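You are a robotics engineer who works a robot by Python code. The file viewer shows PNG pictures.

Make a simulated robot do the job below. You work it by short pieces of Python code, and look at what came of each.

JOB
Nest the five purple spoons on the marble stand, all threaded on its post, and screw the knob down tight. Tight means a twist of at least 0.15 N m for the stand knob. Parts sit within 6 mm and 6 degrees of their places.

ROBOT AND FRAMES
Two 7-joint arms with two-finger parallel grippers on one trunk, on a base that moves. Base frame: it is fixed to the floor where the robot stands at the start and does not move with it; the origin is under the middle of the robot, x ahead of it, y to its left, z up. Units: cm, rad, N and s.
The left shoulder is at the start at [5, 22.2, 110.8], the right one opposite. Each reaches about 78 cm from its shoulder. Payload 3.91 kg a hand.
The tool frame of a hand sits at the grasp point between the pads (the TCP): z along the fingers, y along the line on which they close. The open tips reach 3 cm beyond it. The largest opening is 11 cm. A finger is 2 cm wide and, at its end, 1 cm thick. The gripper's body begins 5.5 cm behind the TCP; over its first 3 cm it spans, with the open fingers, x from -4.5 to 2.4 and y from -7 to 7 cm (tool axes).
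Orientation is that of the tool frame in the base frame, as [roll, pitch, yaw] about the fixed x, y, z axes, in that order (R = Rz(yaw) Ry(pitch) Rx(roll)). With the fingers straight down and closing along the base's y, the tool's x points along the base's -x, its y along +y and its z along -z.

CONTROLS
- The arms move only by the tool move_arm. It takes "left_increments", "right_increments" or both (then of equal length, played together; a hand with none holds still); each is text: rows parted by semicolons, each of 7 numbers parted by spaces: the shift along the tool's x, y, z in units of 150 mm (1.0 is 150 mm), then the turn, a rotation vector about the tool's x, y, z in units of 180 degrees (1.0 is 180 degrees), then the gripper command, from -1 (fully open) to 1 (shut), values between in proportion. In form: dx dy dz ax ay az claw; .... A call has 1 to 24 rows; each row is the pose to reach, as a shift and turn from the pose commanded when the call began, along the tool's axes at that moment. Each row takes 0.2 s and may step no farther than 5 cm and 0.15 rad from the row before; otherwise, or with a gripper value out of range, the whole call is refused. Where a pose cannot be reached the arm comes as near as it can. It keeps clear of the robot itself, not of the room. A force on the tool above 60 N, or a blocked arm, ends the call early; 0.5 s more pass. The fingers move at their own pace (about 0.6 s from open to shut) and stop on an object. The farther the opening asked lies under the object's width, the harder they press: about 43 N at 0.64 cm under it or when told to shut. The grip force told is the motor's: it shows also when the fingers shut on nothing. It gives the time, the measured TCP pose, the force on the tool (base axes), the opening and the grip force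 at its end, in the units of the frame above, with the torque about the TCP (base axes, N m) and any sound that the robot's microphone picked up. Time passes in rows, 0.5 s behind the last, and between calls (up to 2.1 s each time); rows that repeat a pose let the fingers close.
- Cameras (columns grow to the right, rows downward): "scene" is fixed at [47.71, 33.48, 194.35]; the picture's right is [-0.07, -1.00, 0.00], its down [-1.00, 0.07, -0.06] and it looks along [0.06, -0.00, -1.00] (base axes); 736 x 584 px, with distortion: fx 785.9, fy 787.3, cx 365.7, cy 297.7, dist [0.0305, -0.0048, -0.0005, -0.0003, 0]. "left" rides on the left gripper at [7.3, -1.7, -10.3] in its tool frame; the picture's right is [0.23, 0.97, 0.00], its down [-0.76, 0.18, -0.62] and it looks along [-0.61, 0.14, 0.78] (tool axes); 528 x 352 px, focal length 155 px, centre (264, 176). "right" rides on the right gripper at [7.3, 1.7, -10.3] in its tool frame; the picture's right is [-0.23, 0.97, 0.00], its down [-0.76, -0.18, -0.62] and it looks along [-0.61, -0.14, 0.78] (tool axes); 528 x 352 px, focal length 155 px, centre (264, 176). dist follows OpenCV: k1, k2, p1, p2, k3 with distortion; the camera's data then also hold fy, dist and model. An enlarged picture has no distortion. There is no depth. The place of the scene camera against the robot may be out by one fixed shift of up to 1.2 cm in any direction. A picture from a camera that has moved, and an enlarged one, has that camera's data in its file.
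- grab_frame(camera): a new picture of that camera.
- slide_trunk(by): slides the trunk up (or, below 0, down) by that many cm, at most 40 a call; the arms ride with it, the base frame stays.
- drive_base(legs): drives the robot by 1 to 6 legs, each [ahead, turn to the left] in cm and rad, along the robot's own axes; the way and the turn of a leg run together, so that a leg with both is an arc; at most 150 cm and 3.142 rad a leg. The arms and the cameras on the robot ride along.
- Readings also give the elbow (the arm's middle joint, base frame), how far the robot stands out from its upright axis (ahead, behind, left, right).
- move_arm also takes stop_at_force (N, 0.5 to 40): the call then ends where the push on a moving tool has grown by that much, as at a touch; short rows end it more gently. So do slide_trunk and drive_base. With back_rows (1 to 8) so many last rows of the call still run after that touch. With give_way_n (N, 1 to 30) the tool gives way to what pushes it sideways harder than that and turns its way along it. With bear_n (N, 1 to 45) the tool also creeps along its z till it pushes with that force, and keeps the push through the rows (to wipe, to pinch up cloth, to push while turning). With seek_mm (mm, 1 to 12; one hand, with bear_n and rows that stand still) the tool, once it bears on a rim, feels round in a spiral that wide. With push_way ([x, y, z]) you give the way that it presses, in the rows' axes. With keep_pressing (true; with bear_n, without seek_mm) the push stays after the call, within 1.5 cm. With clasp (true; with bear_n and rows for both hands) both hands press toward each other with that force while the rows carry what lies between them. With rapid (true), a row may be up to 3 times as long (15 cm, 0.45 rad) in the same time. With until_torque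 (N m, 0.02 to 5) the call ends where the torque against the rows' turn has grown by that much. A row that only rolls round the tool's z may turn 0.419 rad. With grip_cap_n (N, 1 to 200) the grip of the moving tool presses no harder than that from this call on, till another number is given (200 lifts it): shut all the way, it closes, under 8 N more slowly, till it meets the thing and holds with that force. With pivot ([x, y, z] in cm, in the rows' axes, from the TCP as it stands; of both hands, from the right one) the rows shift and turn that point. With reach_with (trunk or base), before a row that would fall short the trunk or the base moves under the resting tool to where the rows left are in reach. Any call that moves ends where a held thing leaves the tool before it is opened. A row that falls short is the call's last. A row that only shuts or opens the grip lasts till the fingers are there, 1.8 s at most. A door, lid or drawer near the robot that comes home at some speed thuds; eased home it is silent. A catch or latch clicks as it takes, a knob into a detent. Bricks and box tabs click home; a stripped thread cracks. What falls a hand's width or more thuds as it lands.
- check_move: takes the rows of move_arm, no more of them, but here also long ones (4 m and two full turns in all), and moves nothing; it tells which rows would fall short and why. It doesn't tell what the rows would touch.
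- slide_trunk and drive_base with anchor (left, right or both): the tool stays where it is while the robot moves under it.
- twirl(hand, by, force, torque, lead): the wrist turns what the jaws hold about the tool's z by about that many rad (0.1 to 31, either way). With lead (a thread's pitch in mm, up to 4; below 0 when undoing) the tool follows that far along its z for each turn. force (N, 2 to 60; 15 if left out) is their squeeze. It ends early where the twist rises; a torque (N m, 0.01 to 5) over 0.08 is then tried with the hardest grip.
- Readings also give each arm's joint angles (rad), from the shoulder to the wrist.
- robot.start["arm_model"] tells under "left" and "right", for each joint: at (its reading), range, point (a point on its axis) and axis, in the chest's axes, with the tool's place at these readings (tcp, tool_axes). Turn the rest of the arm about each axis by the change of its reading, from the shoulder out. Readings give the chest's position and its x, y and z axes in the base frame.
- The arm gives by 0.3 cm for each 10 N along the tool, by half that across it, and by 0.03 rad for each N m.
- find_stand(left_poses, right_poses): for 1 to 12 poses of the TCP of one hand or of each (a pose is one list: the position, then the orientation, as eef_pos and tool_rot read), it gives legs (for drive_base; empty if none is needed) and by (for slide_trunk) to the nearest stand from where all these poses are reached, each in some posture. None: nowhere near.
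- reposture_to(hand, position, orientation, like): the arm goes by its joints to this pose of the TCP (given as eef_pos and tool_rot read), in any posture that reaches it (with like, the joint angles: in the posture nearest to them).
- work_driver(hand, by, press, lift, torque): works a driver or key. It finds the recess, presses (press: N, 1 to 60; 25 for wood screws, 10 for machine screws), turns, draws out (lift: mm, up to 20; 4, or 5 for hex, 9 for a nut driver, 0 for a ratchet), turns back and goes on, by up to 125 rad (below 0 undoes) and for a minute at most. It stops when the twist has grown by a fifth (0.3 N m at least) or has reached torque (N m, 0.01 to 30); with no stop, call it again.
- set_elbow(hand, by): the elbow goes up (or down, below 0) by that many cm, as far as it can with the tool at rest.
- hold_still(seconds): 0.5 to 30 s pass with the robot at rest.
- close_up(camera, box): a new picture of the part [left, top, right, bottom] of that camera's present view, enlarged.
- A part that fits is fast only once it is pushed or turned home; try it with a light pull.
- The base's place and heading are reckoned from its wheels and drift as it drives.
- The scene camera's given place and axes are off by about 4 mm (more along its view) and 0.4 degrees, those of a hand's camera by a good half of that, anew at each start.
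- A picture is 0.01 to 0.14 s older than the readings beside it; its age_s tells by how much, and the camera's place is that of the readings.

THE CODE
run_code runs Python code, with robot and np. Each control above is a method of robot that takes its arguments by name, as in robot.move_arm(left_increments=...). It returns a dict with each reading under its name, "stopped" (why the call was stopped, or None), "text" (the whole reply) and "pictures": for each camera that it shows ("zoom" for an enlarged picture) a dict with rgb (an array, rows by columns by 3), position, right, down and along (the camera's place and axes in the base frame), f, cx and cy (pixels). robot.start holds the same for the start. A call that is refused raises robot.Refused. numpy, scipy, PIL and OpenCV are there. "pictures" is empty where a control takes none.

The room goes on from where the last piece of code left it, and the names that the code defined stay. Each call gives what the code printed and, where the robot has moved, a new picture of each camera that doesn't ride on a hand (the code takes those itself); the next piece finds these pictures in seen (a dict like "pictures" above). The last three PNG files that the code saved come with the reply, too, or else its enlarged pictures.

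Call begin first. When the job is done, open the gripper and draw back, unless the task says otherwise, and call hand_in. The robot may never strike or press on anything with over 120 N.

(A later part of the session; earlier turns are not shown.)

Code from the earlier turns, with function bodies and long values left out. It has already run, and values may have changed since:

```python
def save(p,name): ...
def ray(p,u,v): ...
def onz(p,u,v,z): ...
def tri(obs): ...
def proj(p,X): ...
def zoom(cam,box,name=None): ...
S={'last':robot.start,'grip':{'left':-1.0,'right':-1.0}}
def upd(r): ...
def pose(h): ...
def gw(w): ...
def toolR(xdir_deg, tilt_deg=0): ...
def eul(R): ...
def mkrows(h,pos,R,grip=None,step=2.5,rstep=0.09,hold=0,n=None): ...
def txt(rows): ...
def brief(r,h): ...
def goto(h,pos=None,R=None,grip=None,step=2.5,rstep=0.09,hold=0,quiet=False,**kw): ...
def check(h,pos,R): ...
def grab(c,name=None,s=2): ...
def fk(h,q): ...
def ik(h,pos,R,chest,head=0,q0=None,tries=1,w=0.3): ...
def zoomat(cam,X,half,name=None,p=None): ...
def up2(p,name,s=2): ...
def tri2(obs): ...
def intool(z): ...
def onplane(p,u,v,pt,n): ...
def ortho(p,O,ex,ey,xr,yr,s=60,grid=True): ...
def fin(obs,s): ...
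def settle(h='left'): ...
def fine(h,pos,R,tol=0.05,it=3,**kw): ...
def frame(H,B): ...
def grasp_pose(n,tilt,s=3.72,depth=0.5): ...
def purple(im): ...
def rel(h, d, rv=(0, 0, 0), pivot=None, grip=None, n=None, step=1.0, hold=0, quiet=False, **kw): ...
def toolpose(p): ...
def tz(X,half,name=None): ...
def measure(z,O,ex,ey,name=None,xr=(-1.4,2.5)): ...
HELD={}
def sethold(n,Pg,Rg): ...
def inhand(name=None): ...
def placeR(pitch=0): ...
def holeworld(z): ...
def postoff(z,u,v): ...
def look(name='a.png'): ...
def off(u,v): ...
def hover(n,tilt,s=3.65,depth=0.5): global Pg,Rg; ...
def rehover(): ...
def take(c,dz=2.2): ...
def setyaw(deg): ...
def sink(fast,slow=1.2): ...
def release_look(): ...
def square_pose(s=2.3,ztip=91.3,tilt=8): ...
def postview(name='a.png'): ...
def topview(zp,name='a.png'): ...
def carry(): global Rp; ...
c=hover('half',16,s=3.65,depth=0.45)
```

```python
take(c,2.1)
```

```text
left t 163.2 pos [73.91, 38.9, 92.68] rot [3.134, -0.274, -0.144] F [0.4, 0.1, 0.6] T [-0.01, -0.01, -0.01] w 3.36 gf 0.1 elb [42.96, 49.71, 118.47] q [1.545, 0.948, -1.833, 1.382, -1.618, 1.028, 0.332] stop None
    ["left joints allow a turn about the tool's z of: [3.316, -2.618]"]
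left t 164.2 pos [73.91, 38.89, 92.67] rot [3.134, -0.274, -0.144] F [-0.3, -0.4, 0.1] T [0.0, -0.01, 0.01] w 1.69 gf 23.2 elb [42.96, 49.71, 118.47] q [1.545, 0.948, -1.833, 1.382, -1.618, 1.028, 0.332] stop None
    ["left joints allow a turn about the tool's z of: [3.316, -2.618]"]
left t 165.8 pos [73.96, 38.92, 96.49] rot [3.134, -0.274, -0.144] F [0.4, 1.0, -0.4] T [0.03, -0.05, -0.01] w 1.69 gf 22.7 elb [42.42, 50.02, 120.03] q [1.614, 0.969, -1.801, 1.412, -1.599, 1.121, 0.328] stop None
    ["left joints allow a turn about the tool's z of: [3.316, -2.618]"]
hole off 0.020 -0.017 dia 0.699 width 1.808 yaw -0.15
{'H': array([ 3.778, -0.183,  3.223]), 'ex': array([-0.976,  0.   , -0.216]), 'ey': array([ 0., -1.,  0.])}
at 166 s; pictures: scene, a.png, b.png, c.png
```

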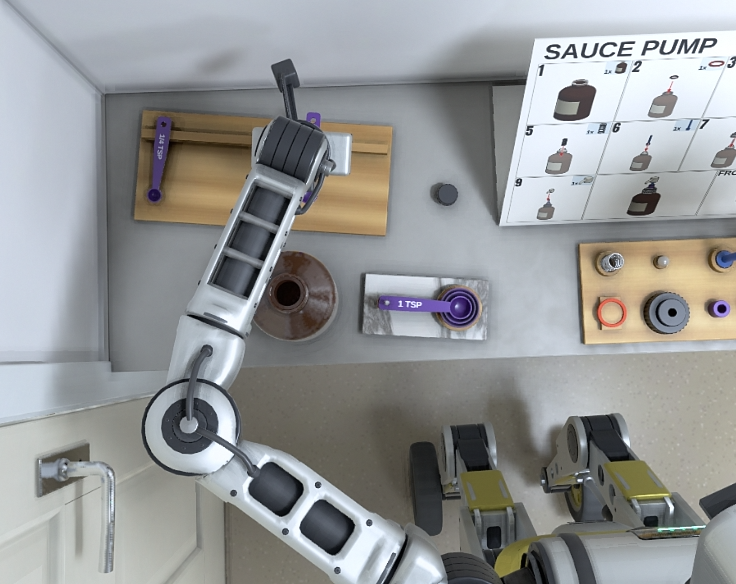

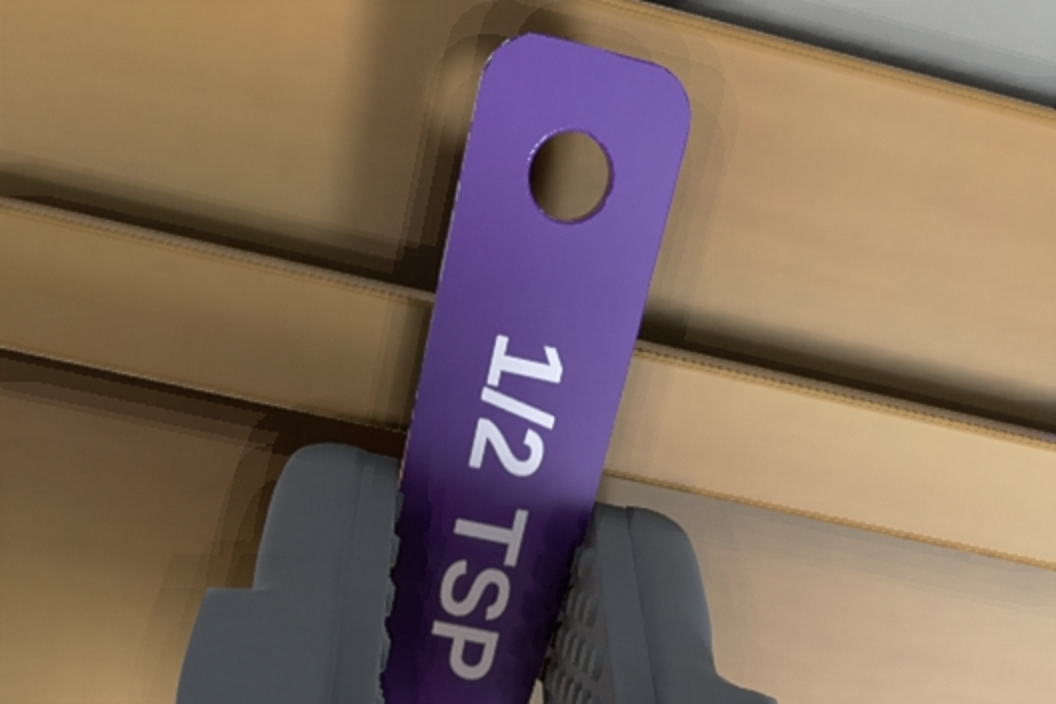

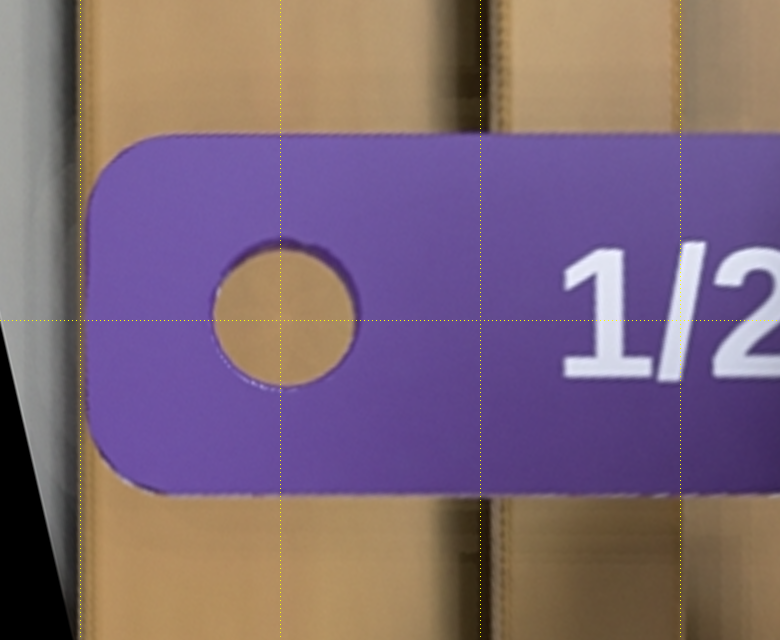

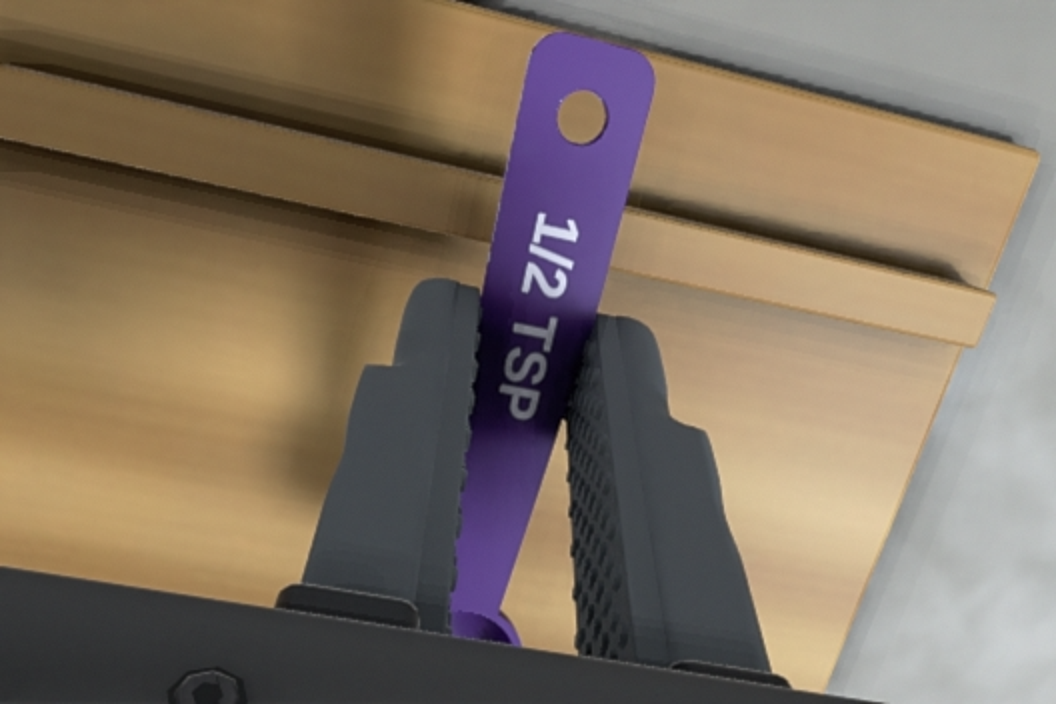

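```python
setyaw(-0.15)
z=carry()
```

```text
left t 174.7 pos [53.66, 26.28, 97.0] rot [3.14, -0.219, 1.439] F [0.3, -1.0, 0.0] T [0.01, -0.01, -0.01] w 1.69 gf 22.7 elb [43.77, 49.12, 121.81] q [1.724, 0.902, -1.901, 2.213, -1.707, 1.548, 2.759] stop None
    ["left joints allow a turn about the tool's z of: [5.76, -0.175]"]
hole [53.784 30.78  94.737] above post 0.55
at 175 s; pictures: scene, a.png
```

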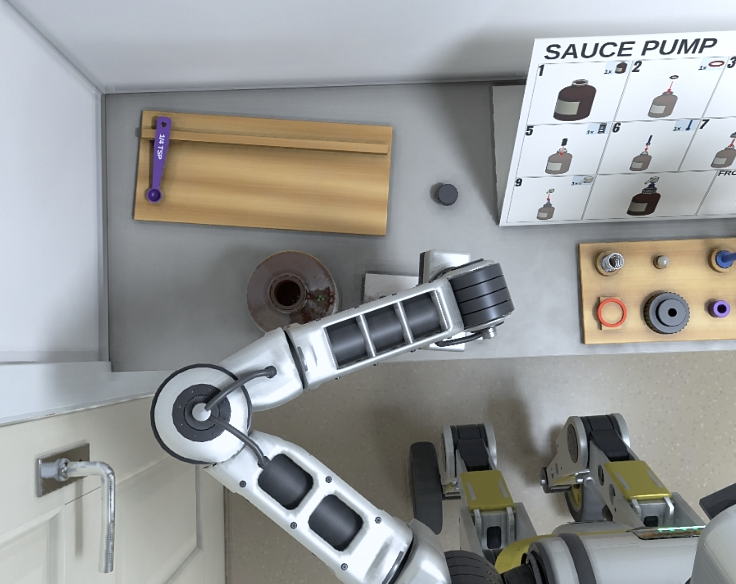

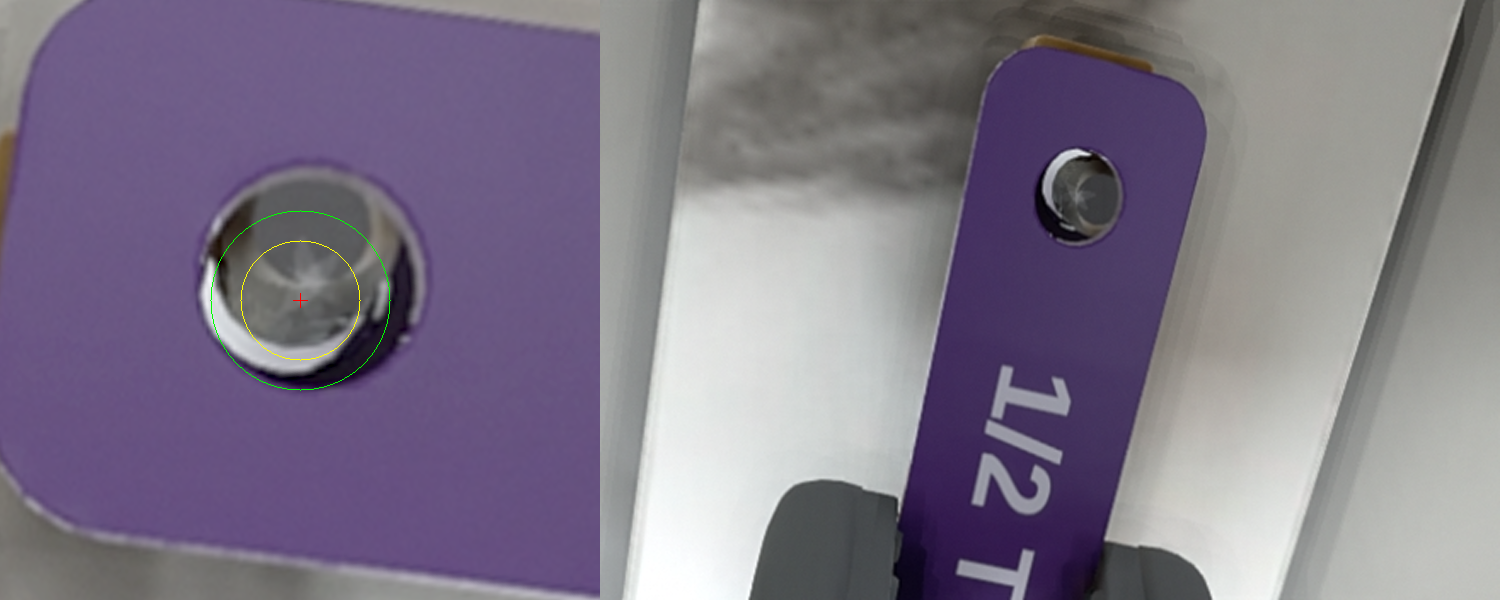

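```python
r=rel('left',off(310,220)+[0,0,-0.1],hold=1,quiet=True)
z=look('a.png')
```

```text
hole [54.257 30.788 94.679] above post 0.49
at 175 s; pictures: scene, a.png
```

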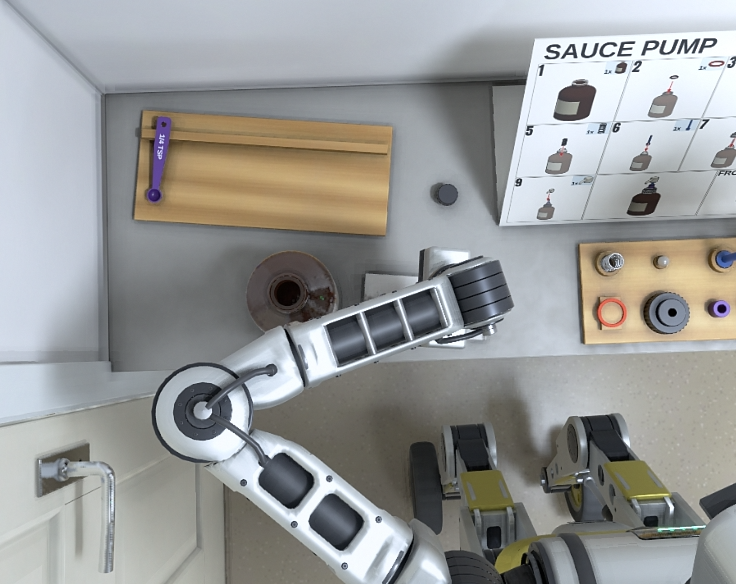

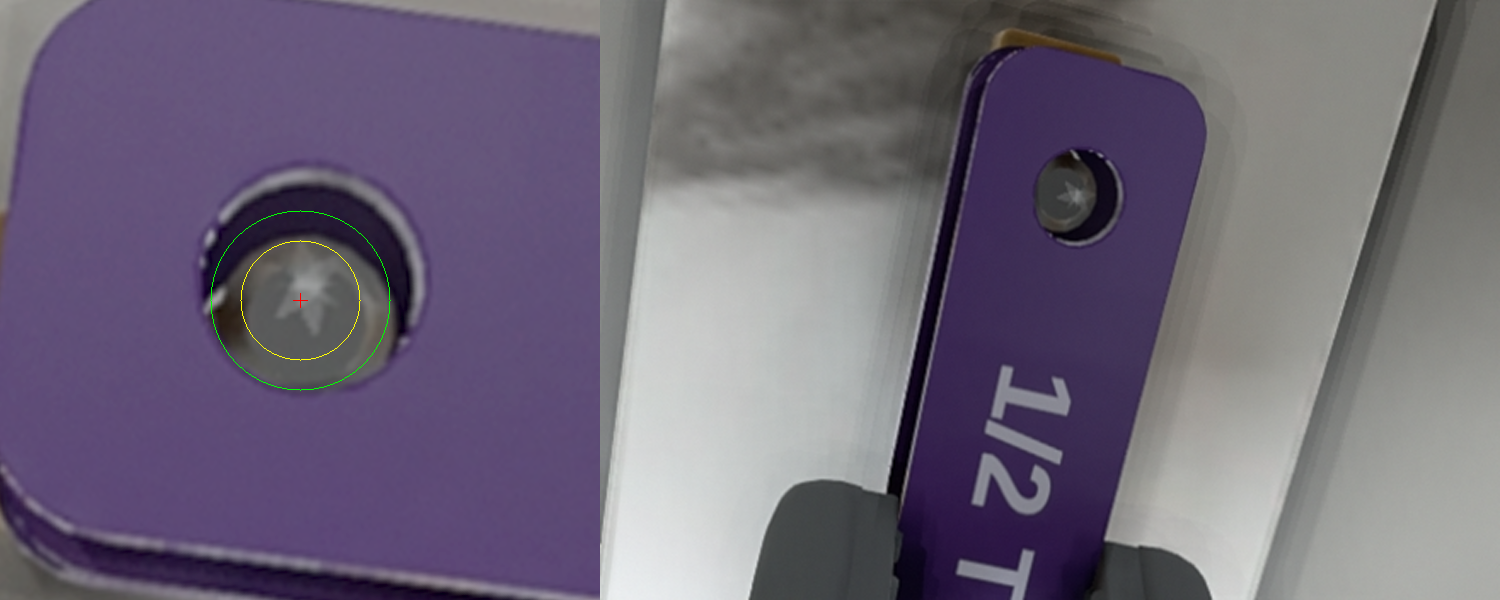

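```python
r=rel('left',off(304,318),quiet=True)
sink(1.1)
z=look('b.png')
```

```text
left t 177.0 pos [53.78, 26.35, 95.95] rot [3.138, -0.219, 1.439] F [0.7, 0.2, 0.4] T [-0.02, 0.04, 0.01] w 1.69 gf 22.5 elb [43.91, 48.67, 122.11] q [1.709, 0.89, -1.934, 2.194, -1.737, 1.513, 2.761] stop None
    ["left joints allow a turn about the tool's z of: [5.76, -0.175]"]
left t 178.8 pos [53.71, 26.55, 95.74] rot [3.138, -0.219, 1.439] F [-0.6, -0.2, 0.5] T [0.0, -0.01, 0.0] w 1.69 gf 22.8 elb [44.0, 48.79, 122.03] q [1.702, 0.888, -1.937, 2.192, -1.745, 1.51, 2.761] stop stopped in row 7 (left hand): the force on the tool changed by as much as was asked; the commanded pose now lies on the row's line, as far along as the tool got
    ["left joints allow a turn about the tool's z of: [5.76, -0.175]", "stopped in row 7 (left hand): the force on the tool changed by as much as was asked; the commanded pose now lies on the row's line, as far along as the tool got"]
hole [54.16  30.762 93.33 ] [54.116 30.923 93.414]
hole [54.16  30.762 93.33 ] above post -0.86
at 179 s; pictures: scene, a.png, b.png
```

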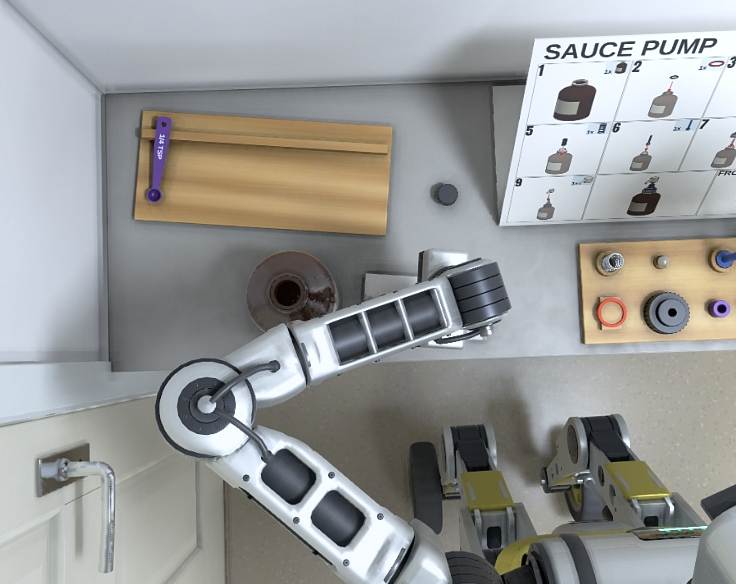

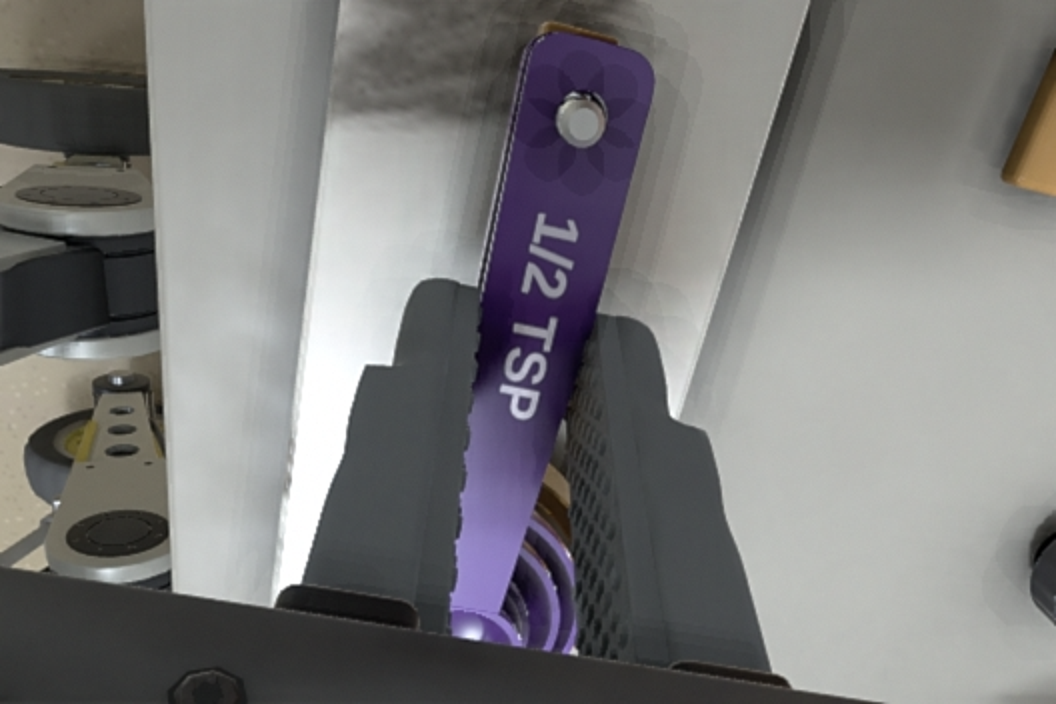

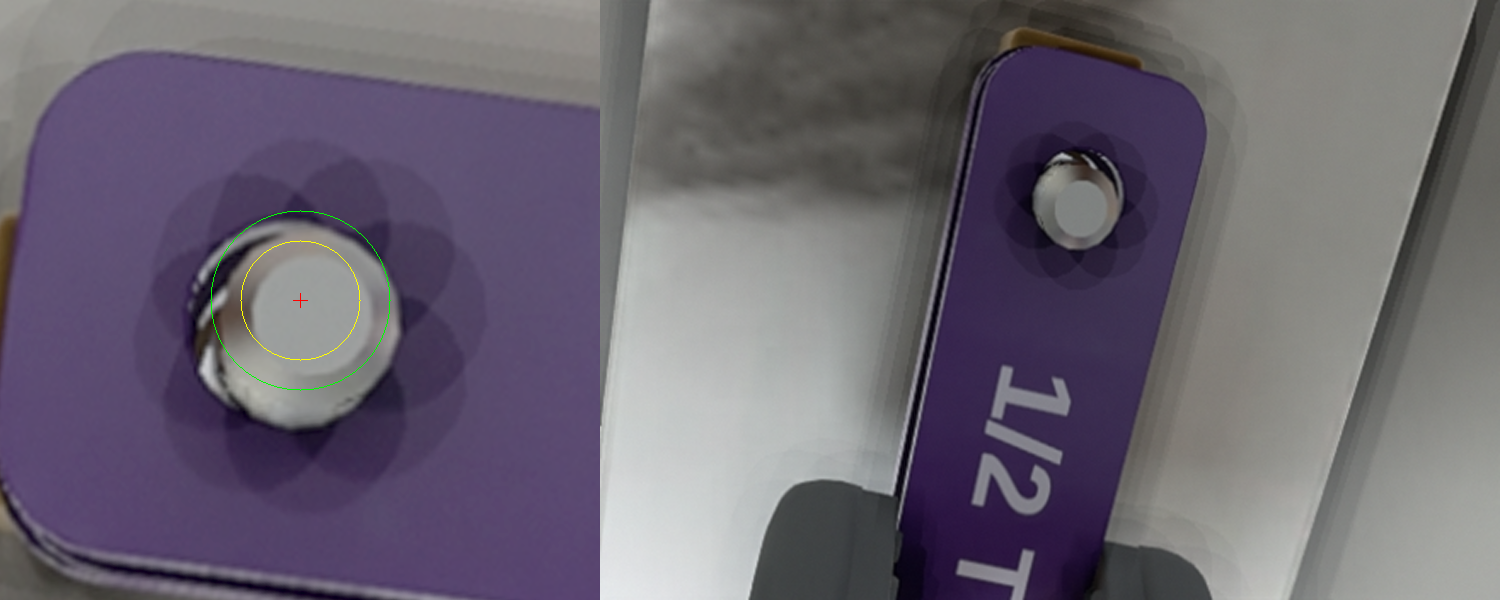

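```python
r=rel('left',off(313,318)+[0,0,0.1],quiet=True,hold=1)
r=rel('left',[0,0,-1.0],step=0.07,stop_at_force=2.5)
z=look('b.png');z=tz(HELD['H']+3.5*HELD['ex'],60,'a.png')
```

```text
left t 182.0 pos [53.71, 26.32, 95.24] rot [3.138, -0.219, 1.439] F [-0.4, 0.0, 0.8] T [-0.02, -0.02, 0.01] w 1.69 gf 22.8 elb [44.27, 48.33, 121.22] q [1.688, 0.885, -1.941, 2.192, -1.759, 1.503, 2.77] stop stopped in row 11 (left hand): the force on the tool changed by as much as was asked; the commanded pose now lies on the row's line, as far along as the tool got
    ["left joints allow a turn about the tool's z of: [5.76, -0.175]", "stopped in row 11 (left hand): the force on the tool changed by as much as was asked; the commanded pose now lies on the row's line, as far along as the tool got"]
hole [54.088 30.49  92.749] above post -1.44
at 182 s; pictures: scene, b.png, a.png
```

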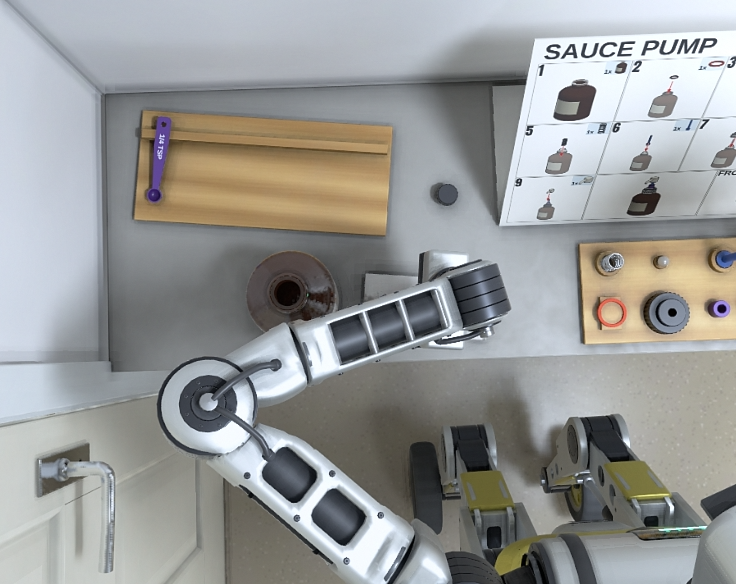

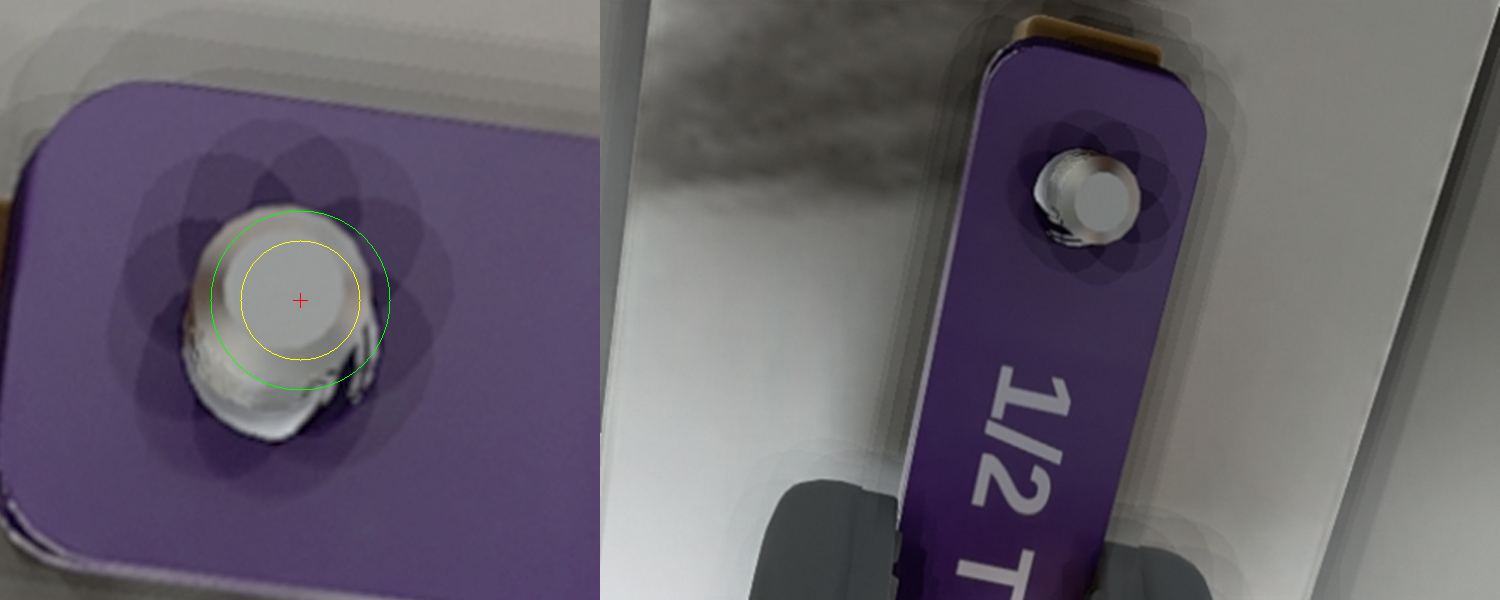

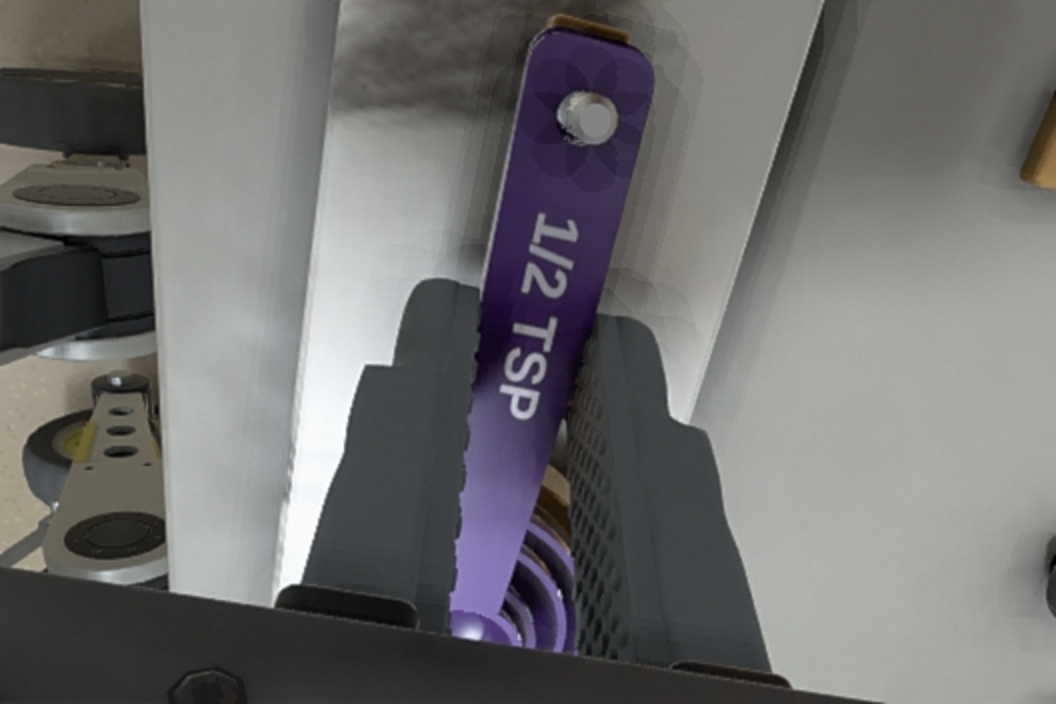

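```python
rel('left',[0,0,0],grip=gw(2.6),quiet=True)
rel('left',[0,0,5],step=1)
z=topview(92.55)
```

```text
left t 184.2 pos [53.71, 26.41, 100.06] rot [-3.135, -0.216, 1.436] F [-0.1, -0.6, 0.3] T [0.01, 0.05, 0.01] w 2.6 gf 0.1 elb [43.3, 48.89, 123.31] q [1.78, 0.911, -1.857, 2.213, -1.621, 1.599, 2.733] stop None
    ["left joints allow a turn about the tool's z of: [5.76, -0.175]"]
at 185 s; pictures: scene, a.png
```

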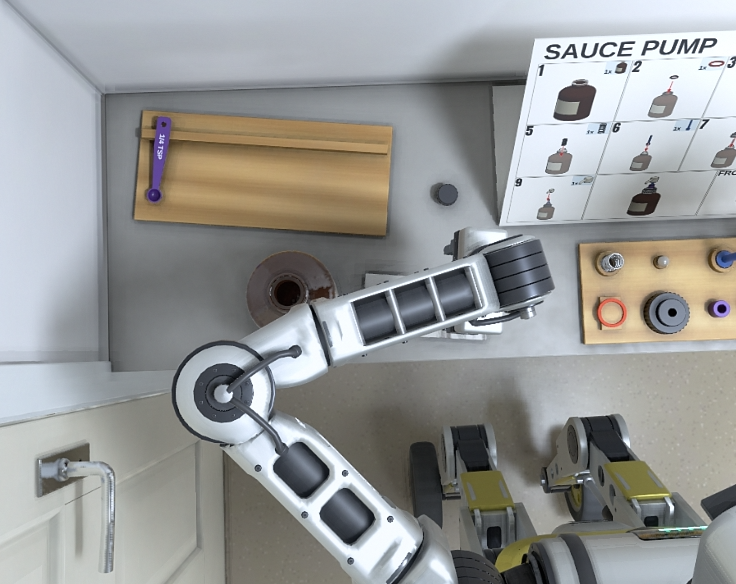

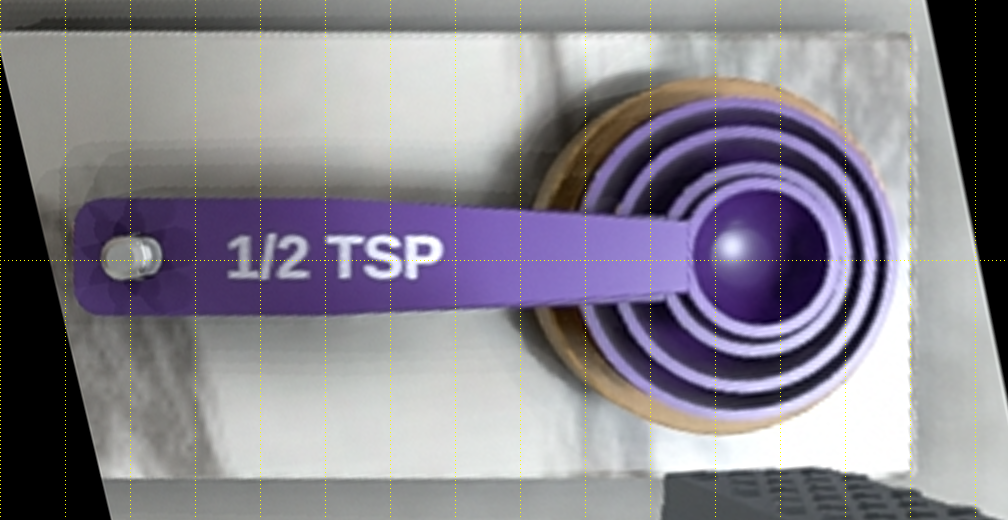

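```python
Pg,Rg=grasp_pose('q',21,3.5,0.45);print(Pg)
chest=np.array(S['last']['chest position']);print(chest)
for dz in [0,-4]:
  for h in [0,2.2,6,13]:
    o=ik('left',Pg+[0,0,h],Rg,chest+[0,0,dz],q0=[1.5,0.9,-1.7,0.8,-1.4,1.1,-0.3],tries=1)[0]
    print(dz,h,'e %.2f mar %.2f'%o[:2],o[2],o[3])
goto('left',[55,25,106],toolR(75,14),grip=gw(3.4),quiet=True)
goto('left',[66,29,107],Rg,rstep=0.12,quiet=True)
goto('left',[73,53,104],Rg)
check('left',Pg,Rg)
```

```text
[76.079 59.22  92.389]
[ 18.58   4.71 119.9 ]
0 0 e 0.01 mar 0.46 [ 1.291  0.86  -1.332  0.491 -1.451  1.127 -0.671] [ 43.785  48.228 114.589]
0 2.2 e 0.00 mar 0.51 [ 1.336  0.894 -1.354  0.549 -1.461  1.16  -0.631] [ 43.293  48.912 115.628]
0 6 e 0.00 mar 0.57 [ 1.423  0.929 -1.391  0.608 -1.471  1.223 -0.587] [ 42.824  49.59  117.405]
0 13 e 0.00 mar 0.58 [ 1.602  0.934 -1.464  0.613 -1.476  1.348 -0.558] [ 42.867  49.677 120.715]
-4 0 e 0.00 mar 0.55 [ 1.376  0.914 -1.371  0.583 -1.467  1.189 -0.607] [ 43.02   49.299 112.471]
-4 2.2 e 0.00 mar 0.57 [ 1.428  0.93  -1.393  0.61  -1.472  1.226 -0.585] [ 42.81   49.612 113.498]
-4 6 e 0.00 mar 0.59 [ 1.524  0.941 -1.432  0.626 -1.476  1.294 -0.563] [ 42.717  49.809 115.279]
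-4 13 e 0.00 mar 0.52 [ 1.704  0.903 -1.504  0.557 -1.476  1.422 -0.571] [ 43.393  49.058 118.708]
left t 192.0 pos [72.95, 53.02, 104.05] rot [3.138, -0.366, -0.218] F [-1.1, -0.6, 0.1] T [0.04, -0.01, -0.06] w 3.45 gf 0.1 elb [37.65, 53.35, 121.6] q [1.696, 1.164, -1.698, 1.185, -1.443, 1.222, -0.204] stop None
    ["left joints allow a turn about the tool's z of: [2.793, -3.142]"]
every row is in reach
at 192 s; pictures: scene
```

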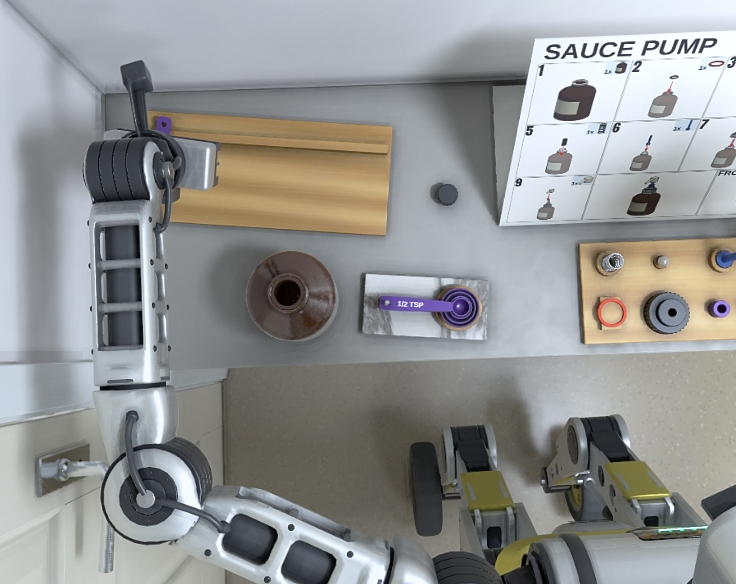

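```python
sethold('q',Pg,Rg)
r=goto('left',Pg+[-0.5,-2.5,5],Rg,step=1.5,quiet=True)
r=goto('left',Pg+[0,0,2.2],Rg,step=0.5,stop_at_force=4)
c=rehover()
pp=grab('left','c.png')
```

```text
left t 195.7 pos [76.19, 59.24, 94.47] rot [-3.136, -0.371, -0.22] F [-0.2, -1.0, -0.2] T [-0.01, 0.01, -0.04] w 3.45 gf 0.1 elb [43.38, 49.14, 117.32] q [1.421, 0.92, -1.649, 0.574, -1.236, 1.077, -0.635] stop None
    ["left joints allow a turn about the tool's z of: [2.269, -3.665]"]
hole off 0.096 0.085 dia 0.700 width 1.831 yaw -0.14
corr [-0.075  0.103 -0.01 ]
at 196 s; pictures: scene, a.png, b.png, c.png
```

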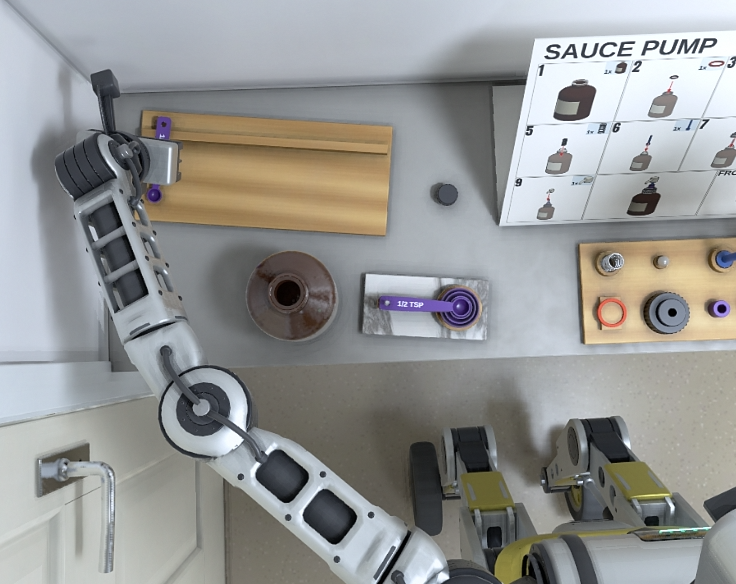

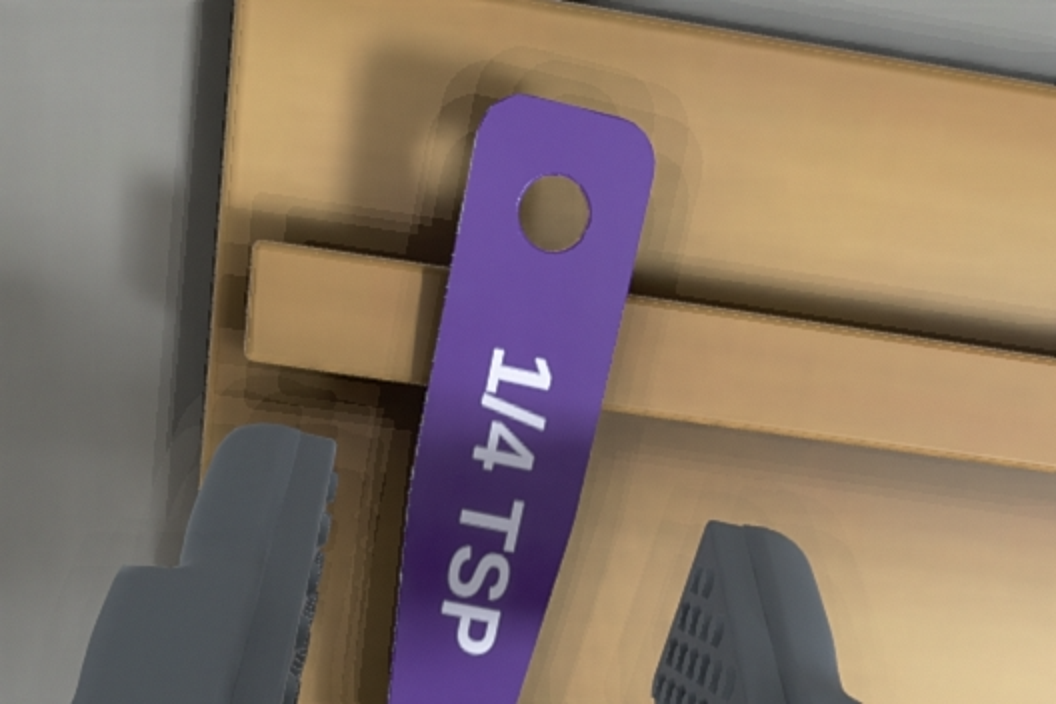

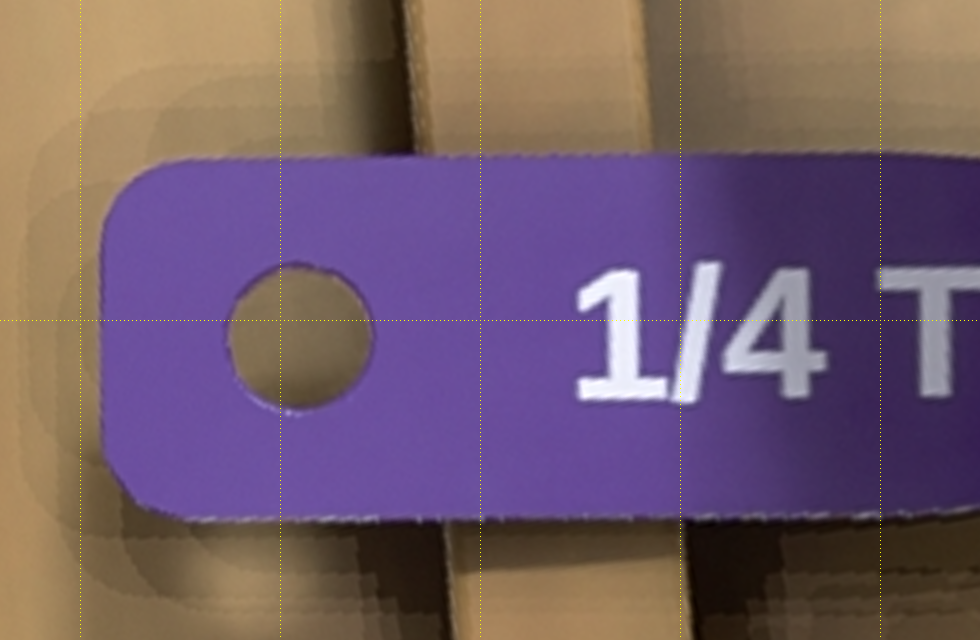

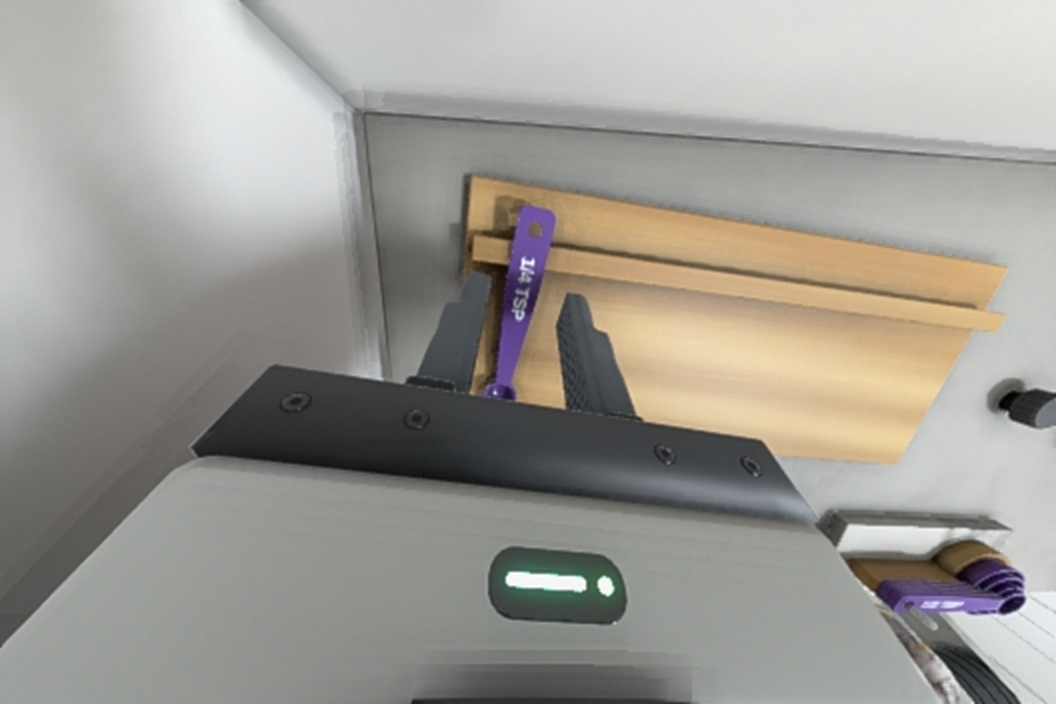

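```python
P,R=pose('left');e=R@HELD['ex']
HELD['H']=HELD['H']+0.15*HELD['ex']
take(c-0.15*e,2.05)
K0=zoomat('left',[68,21.5,89.5],29);up2(K0,'a.png')
```

```text
left t 197.8 pos [76.14, 59.21, 92.34] rot [-3.138, -0.369, -0.227] F [-0.9, 0.9, 0.0] T [-0.04, 0.0, -0.01] w 3.45 gf 0.0 elb [43.84, 48.57, 116.19] q [1.367, 0.881, -1.628, 0.501, -1.206, 1.056, -0.693] stop None
    ["left joints allow a turn about the tool's z of: [2.269, -3.665]"]
left t 198.8 pos [76.14, 59.22, 92.36] rot [-3.138, -0.371, -0.228] F [0.2, 0.1, 0.6] T [-0.01, -0.02, -0.01] w 1.7 gf 23.6 elb [43.84, 48.57, 116.19] q [1.367, 0.881, -1.628, 0.501, -1.206, 1.056, -0.695] stop None
    ["left joints allow a turn about the tool's z of: [2.269, -3.665]"]
left t 200.6 pos [76.09, 59.14, 96.38] rot [-3.138, -0.37, -0.227] F [0.8, -0.4, -1.3] T [-0.06, 0.02, 0.03] w 1.7 gf 23.1 elb [42.85, 49.48, 118.36] q [1.463, 0.939, -1.648, 0.604, -1.262, 1.115, -0.62] stop None
    ["left joints allow a turn about the tool's z of: [2.269, -3.665]"]
hole off -0.046 0.008 dia 0.702 width 1.800 yaw -0.56
{'H': array([ 3.552, -0.208,  3.327]), 'ex': array([-0.966, -0.   , -0.258]), 'ey': array([ 0., -1., -0.])}
at 201 s; pictures: scene, b.png, c.png, a.png
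```

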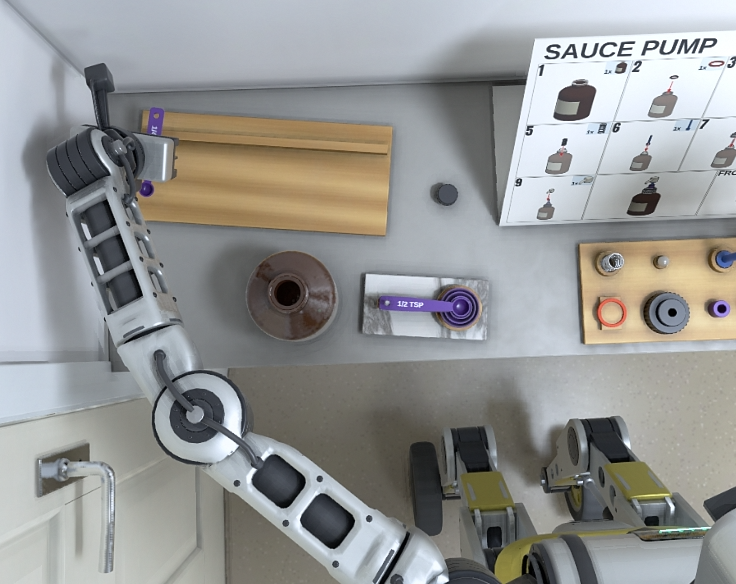

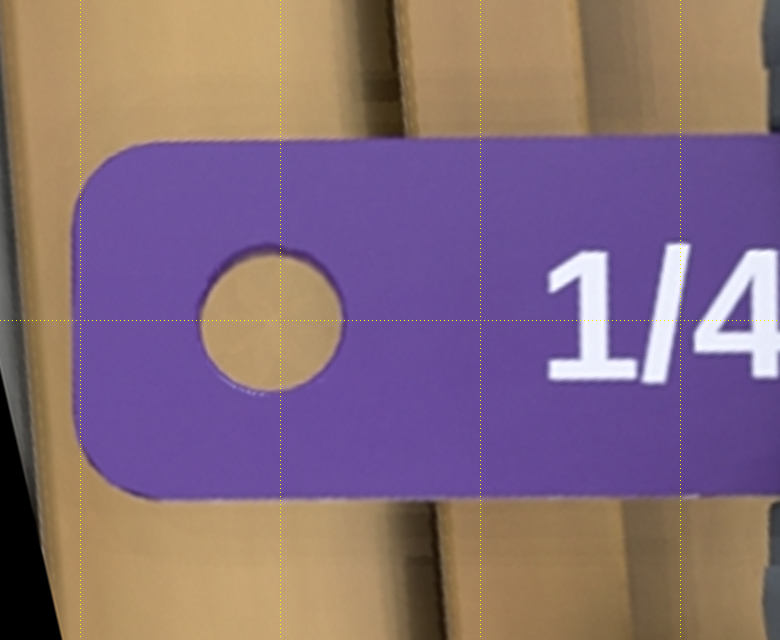

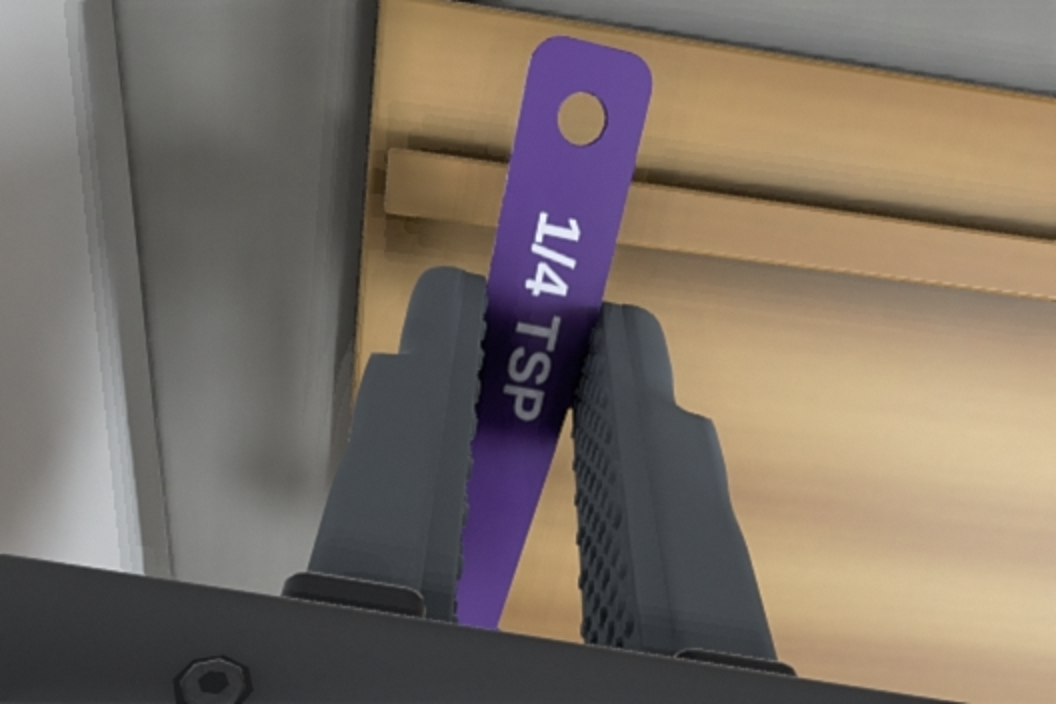

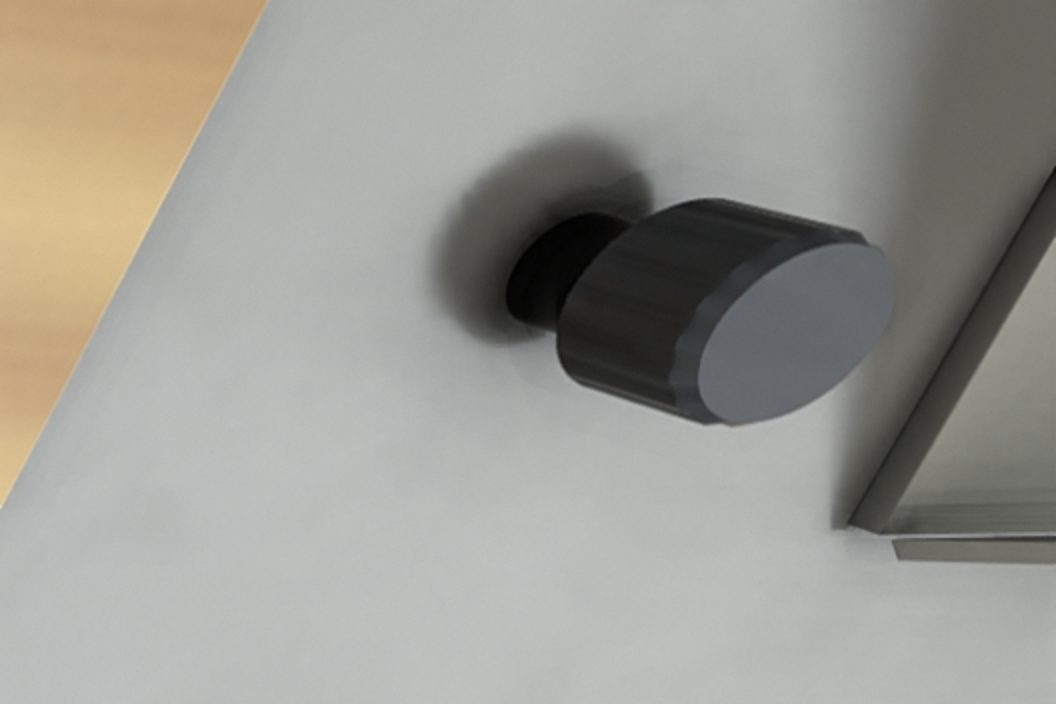

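```python
setyaw(-0.5)
z=carry()
```

```text
left t 211.5 pos [53.62, 26.44, 97.26] rot [3.138, -0.262, 1.431] F [0.2, -0.3, 0.0] T [0.01, -0.02, 0.0] w 1.7 gf 23.3 elb [44.31, 48.17, 122.66] q [1.735, 0.874, -1.916, 2.208, -1.717, 1.574, 2.775] stop None
    ["left joints allow a turn about the tool's z of: [5.76, -0.175]"]
hole [54.056 30.642 94.921] above post 0.73
at 212 s; pictures: scene, a.png
```

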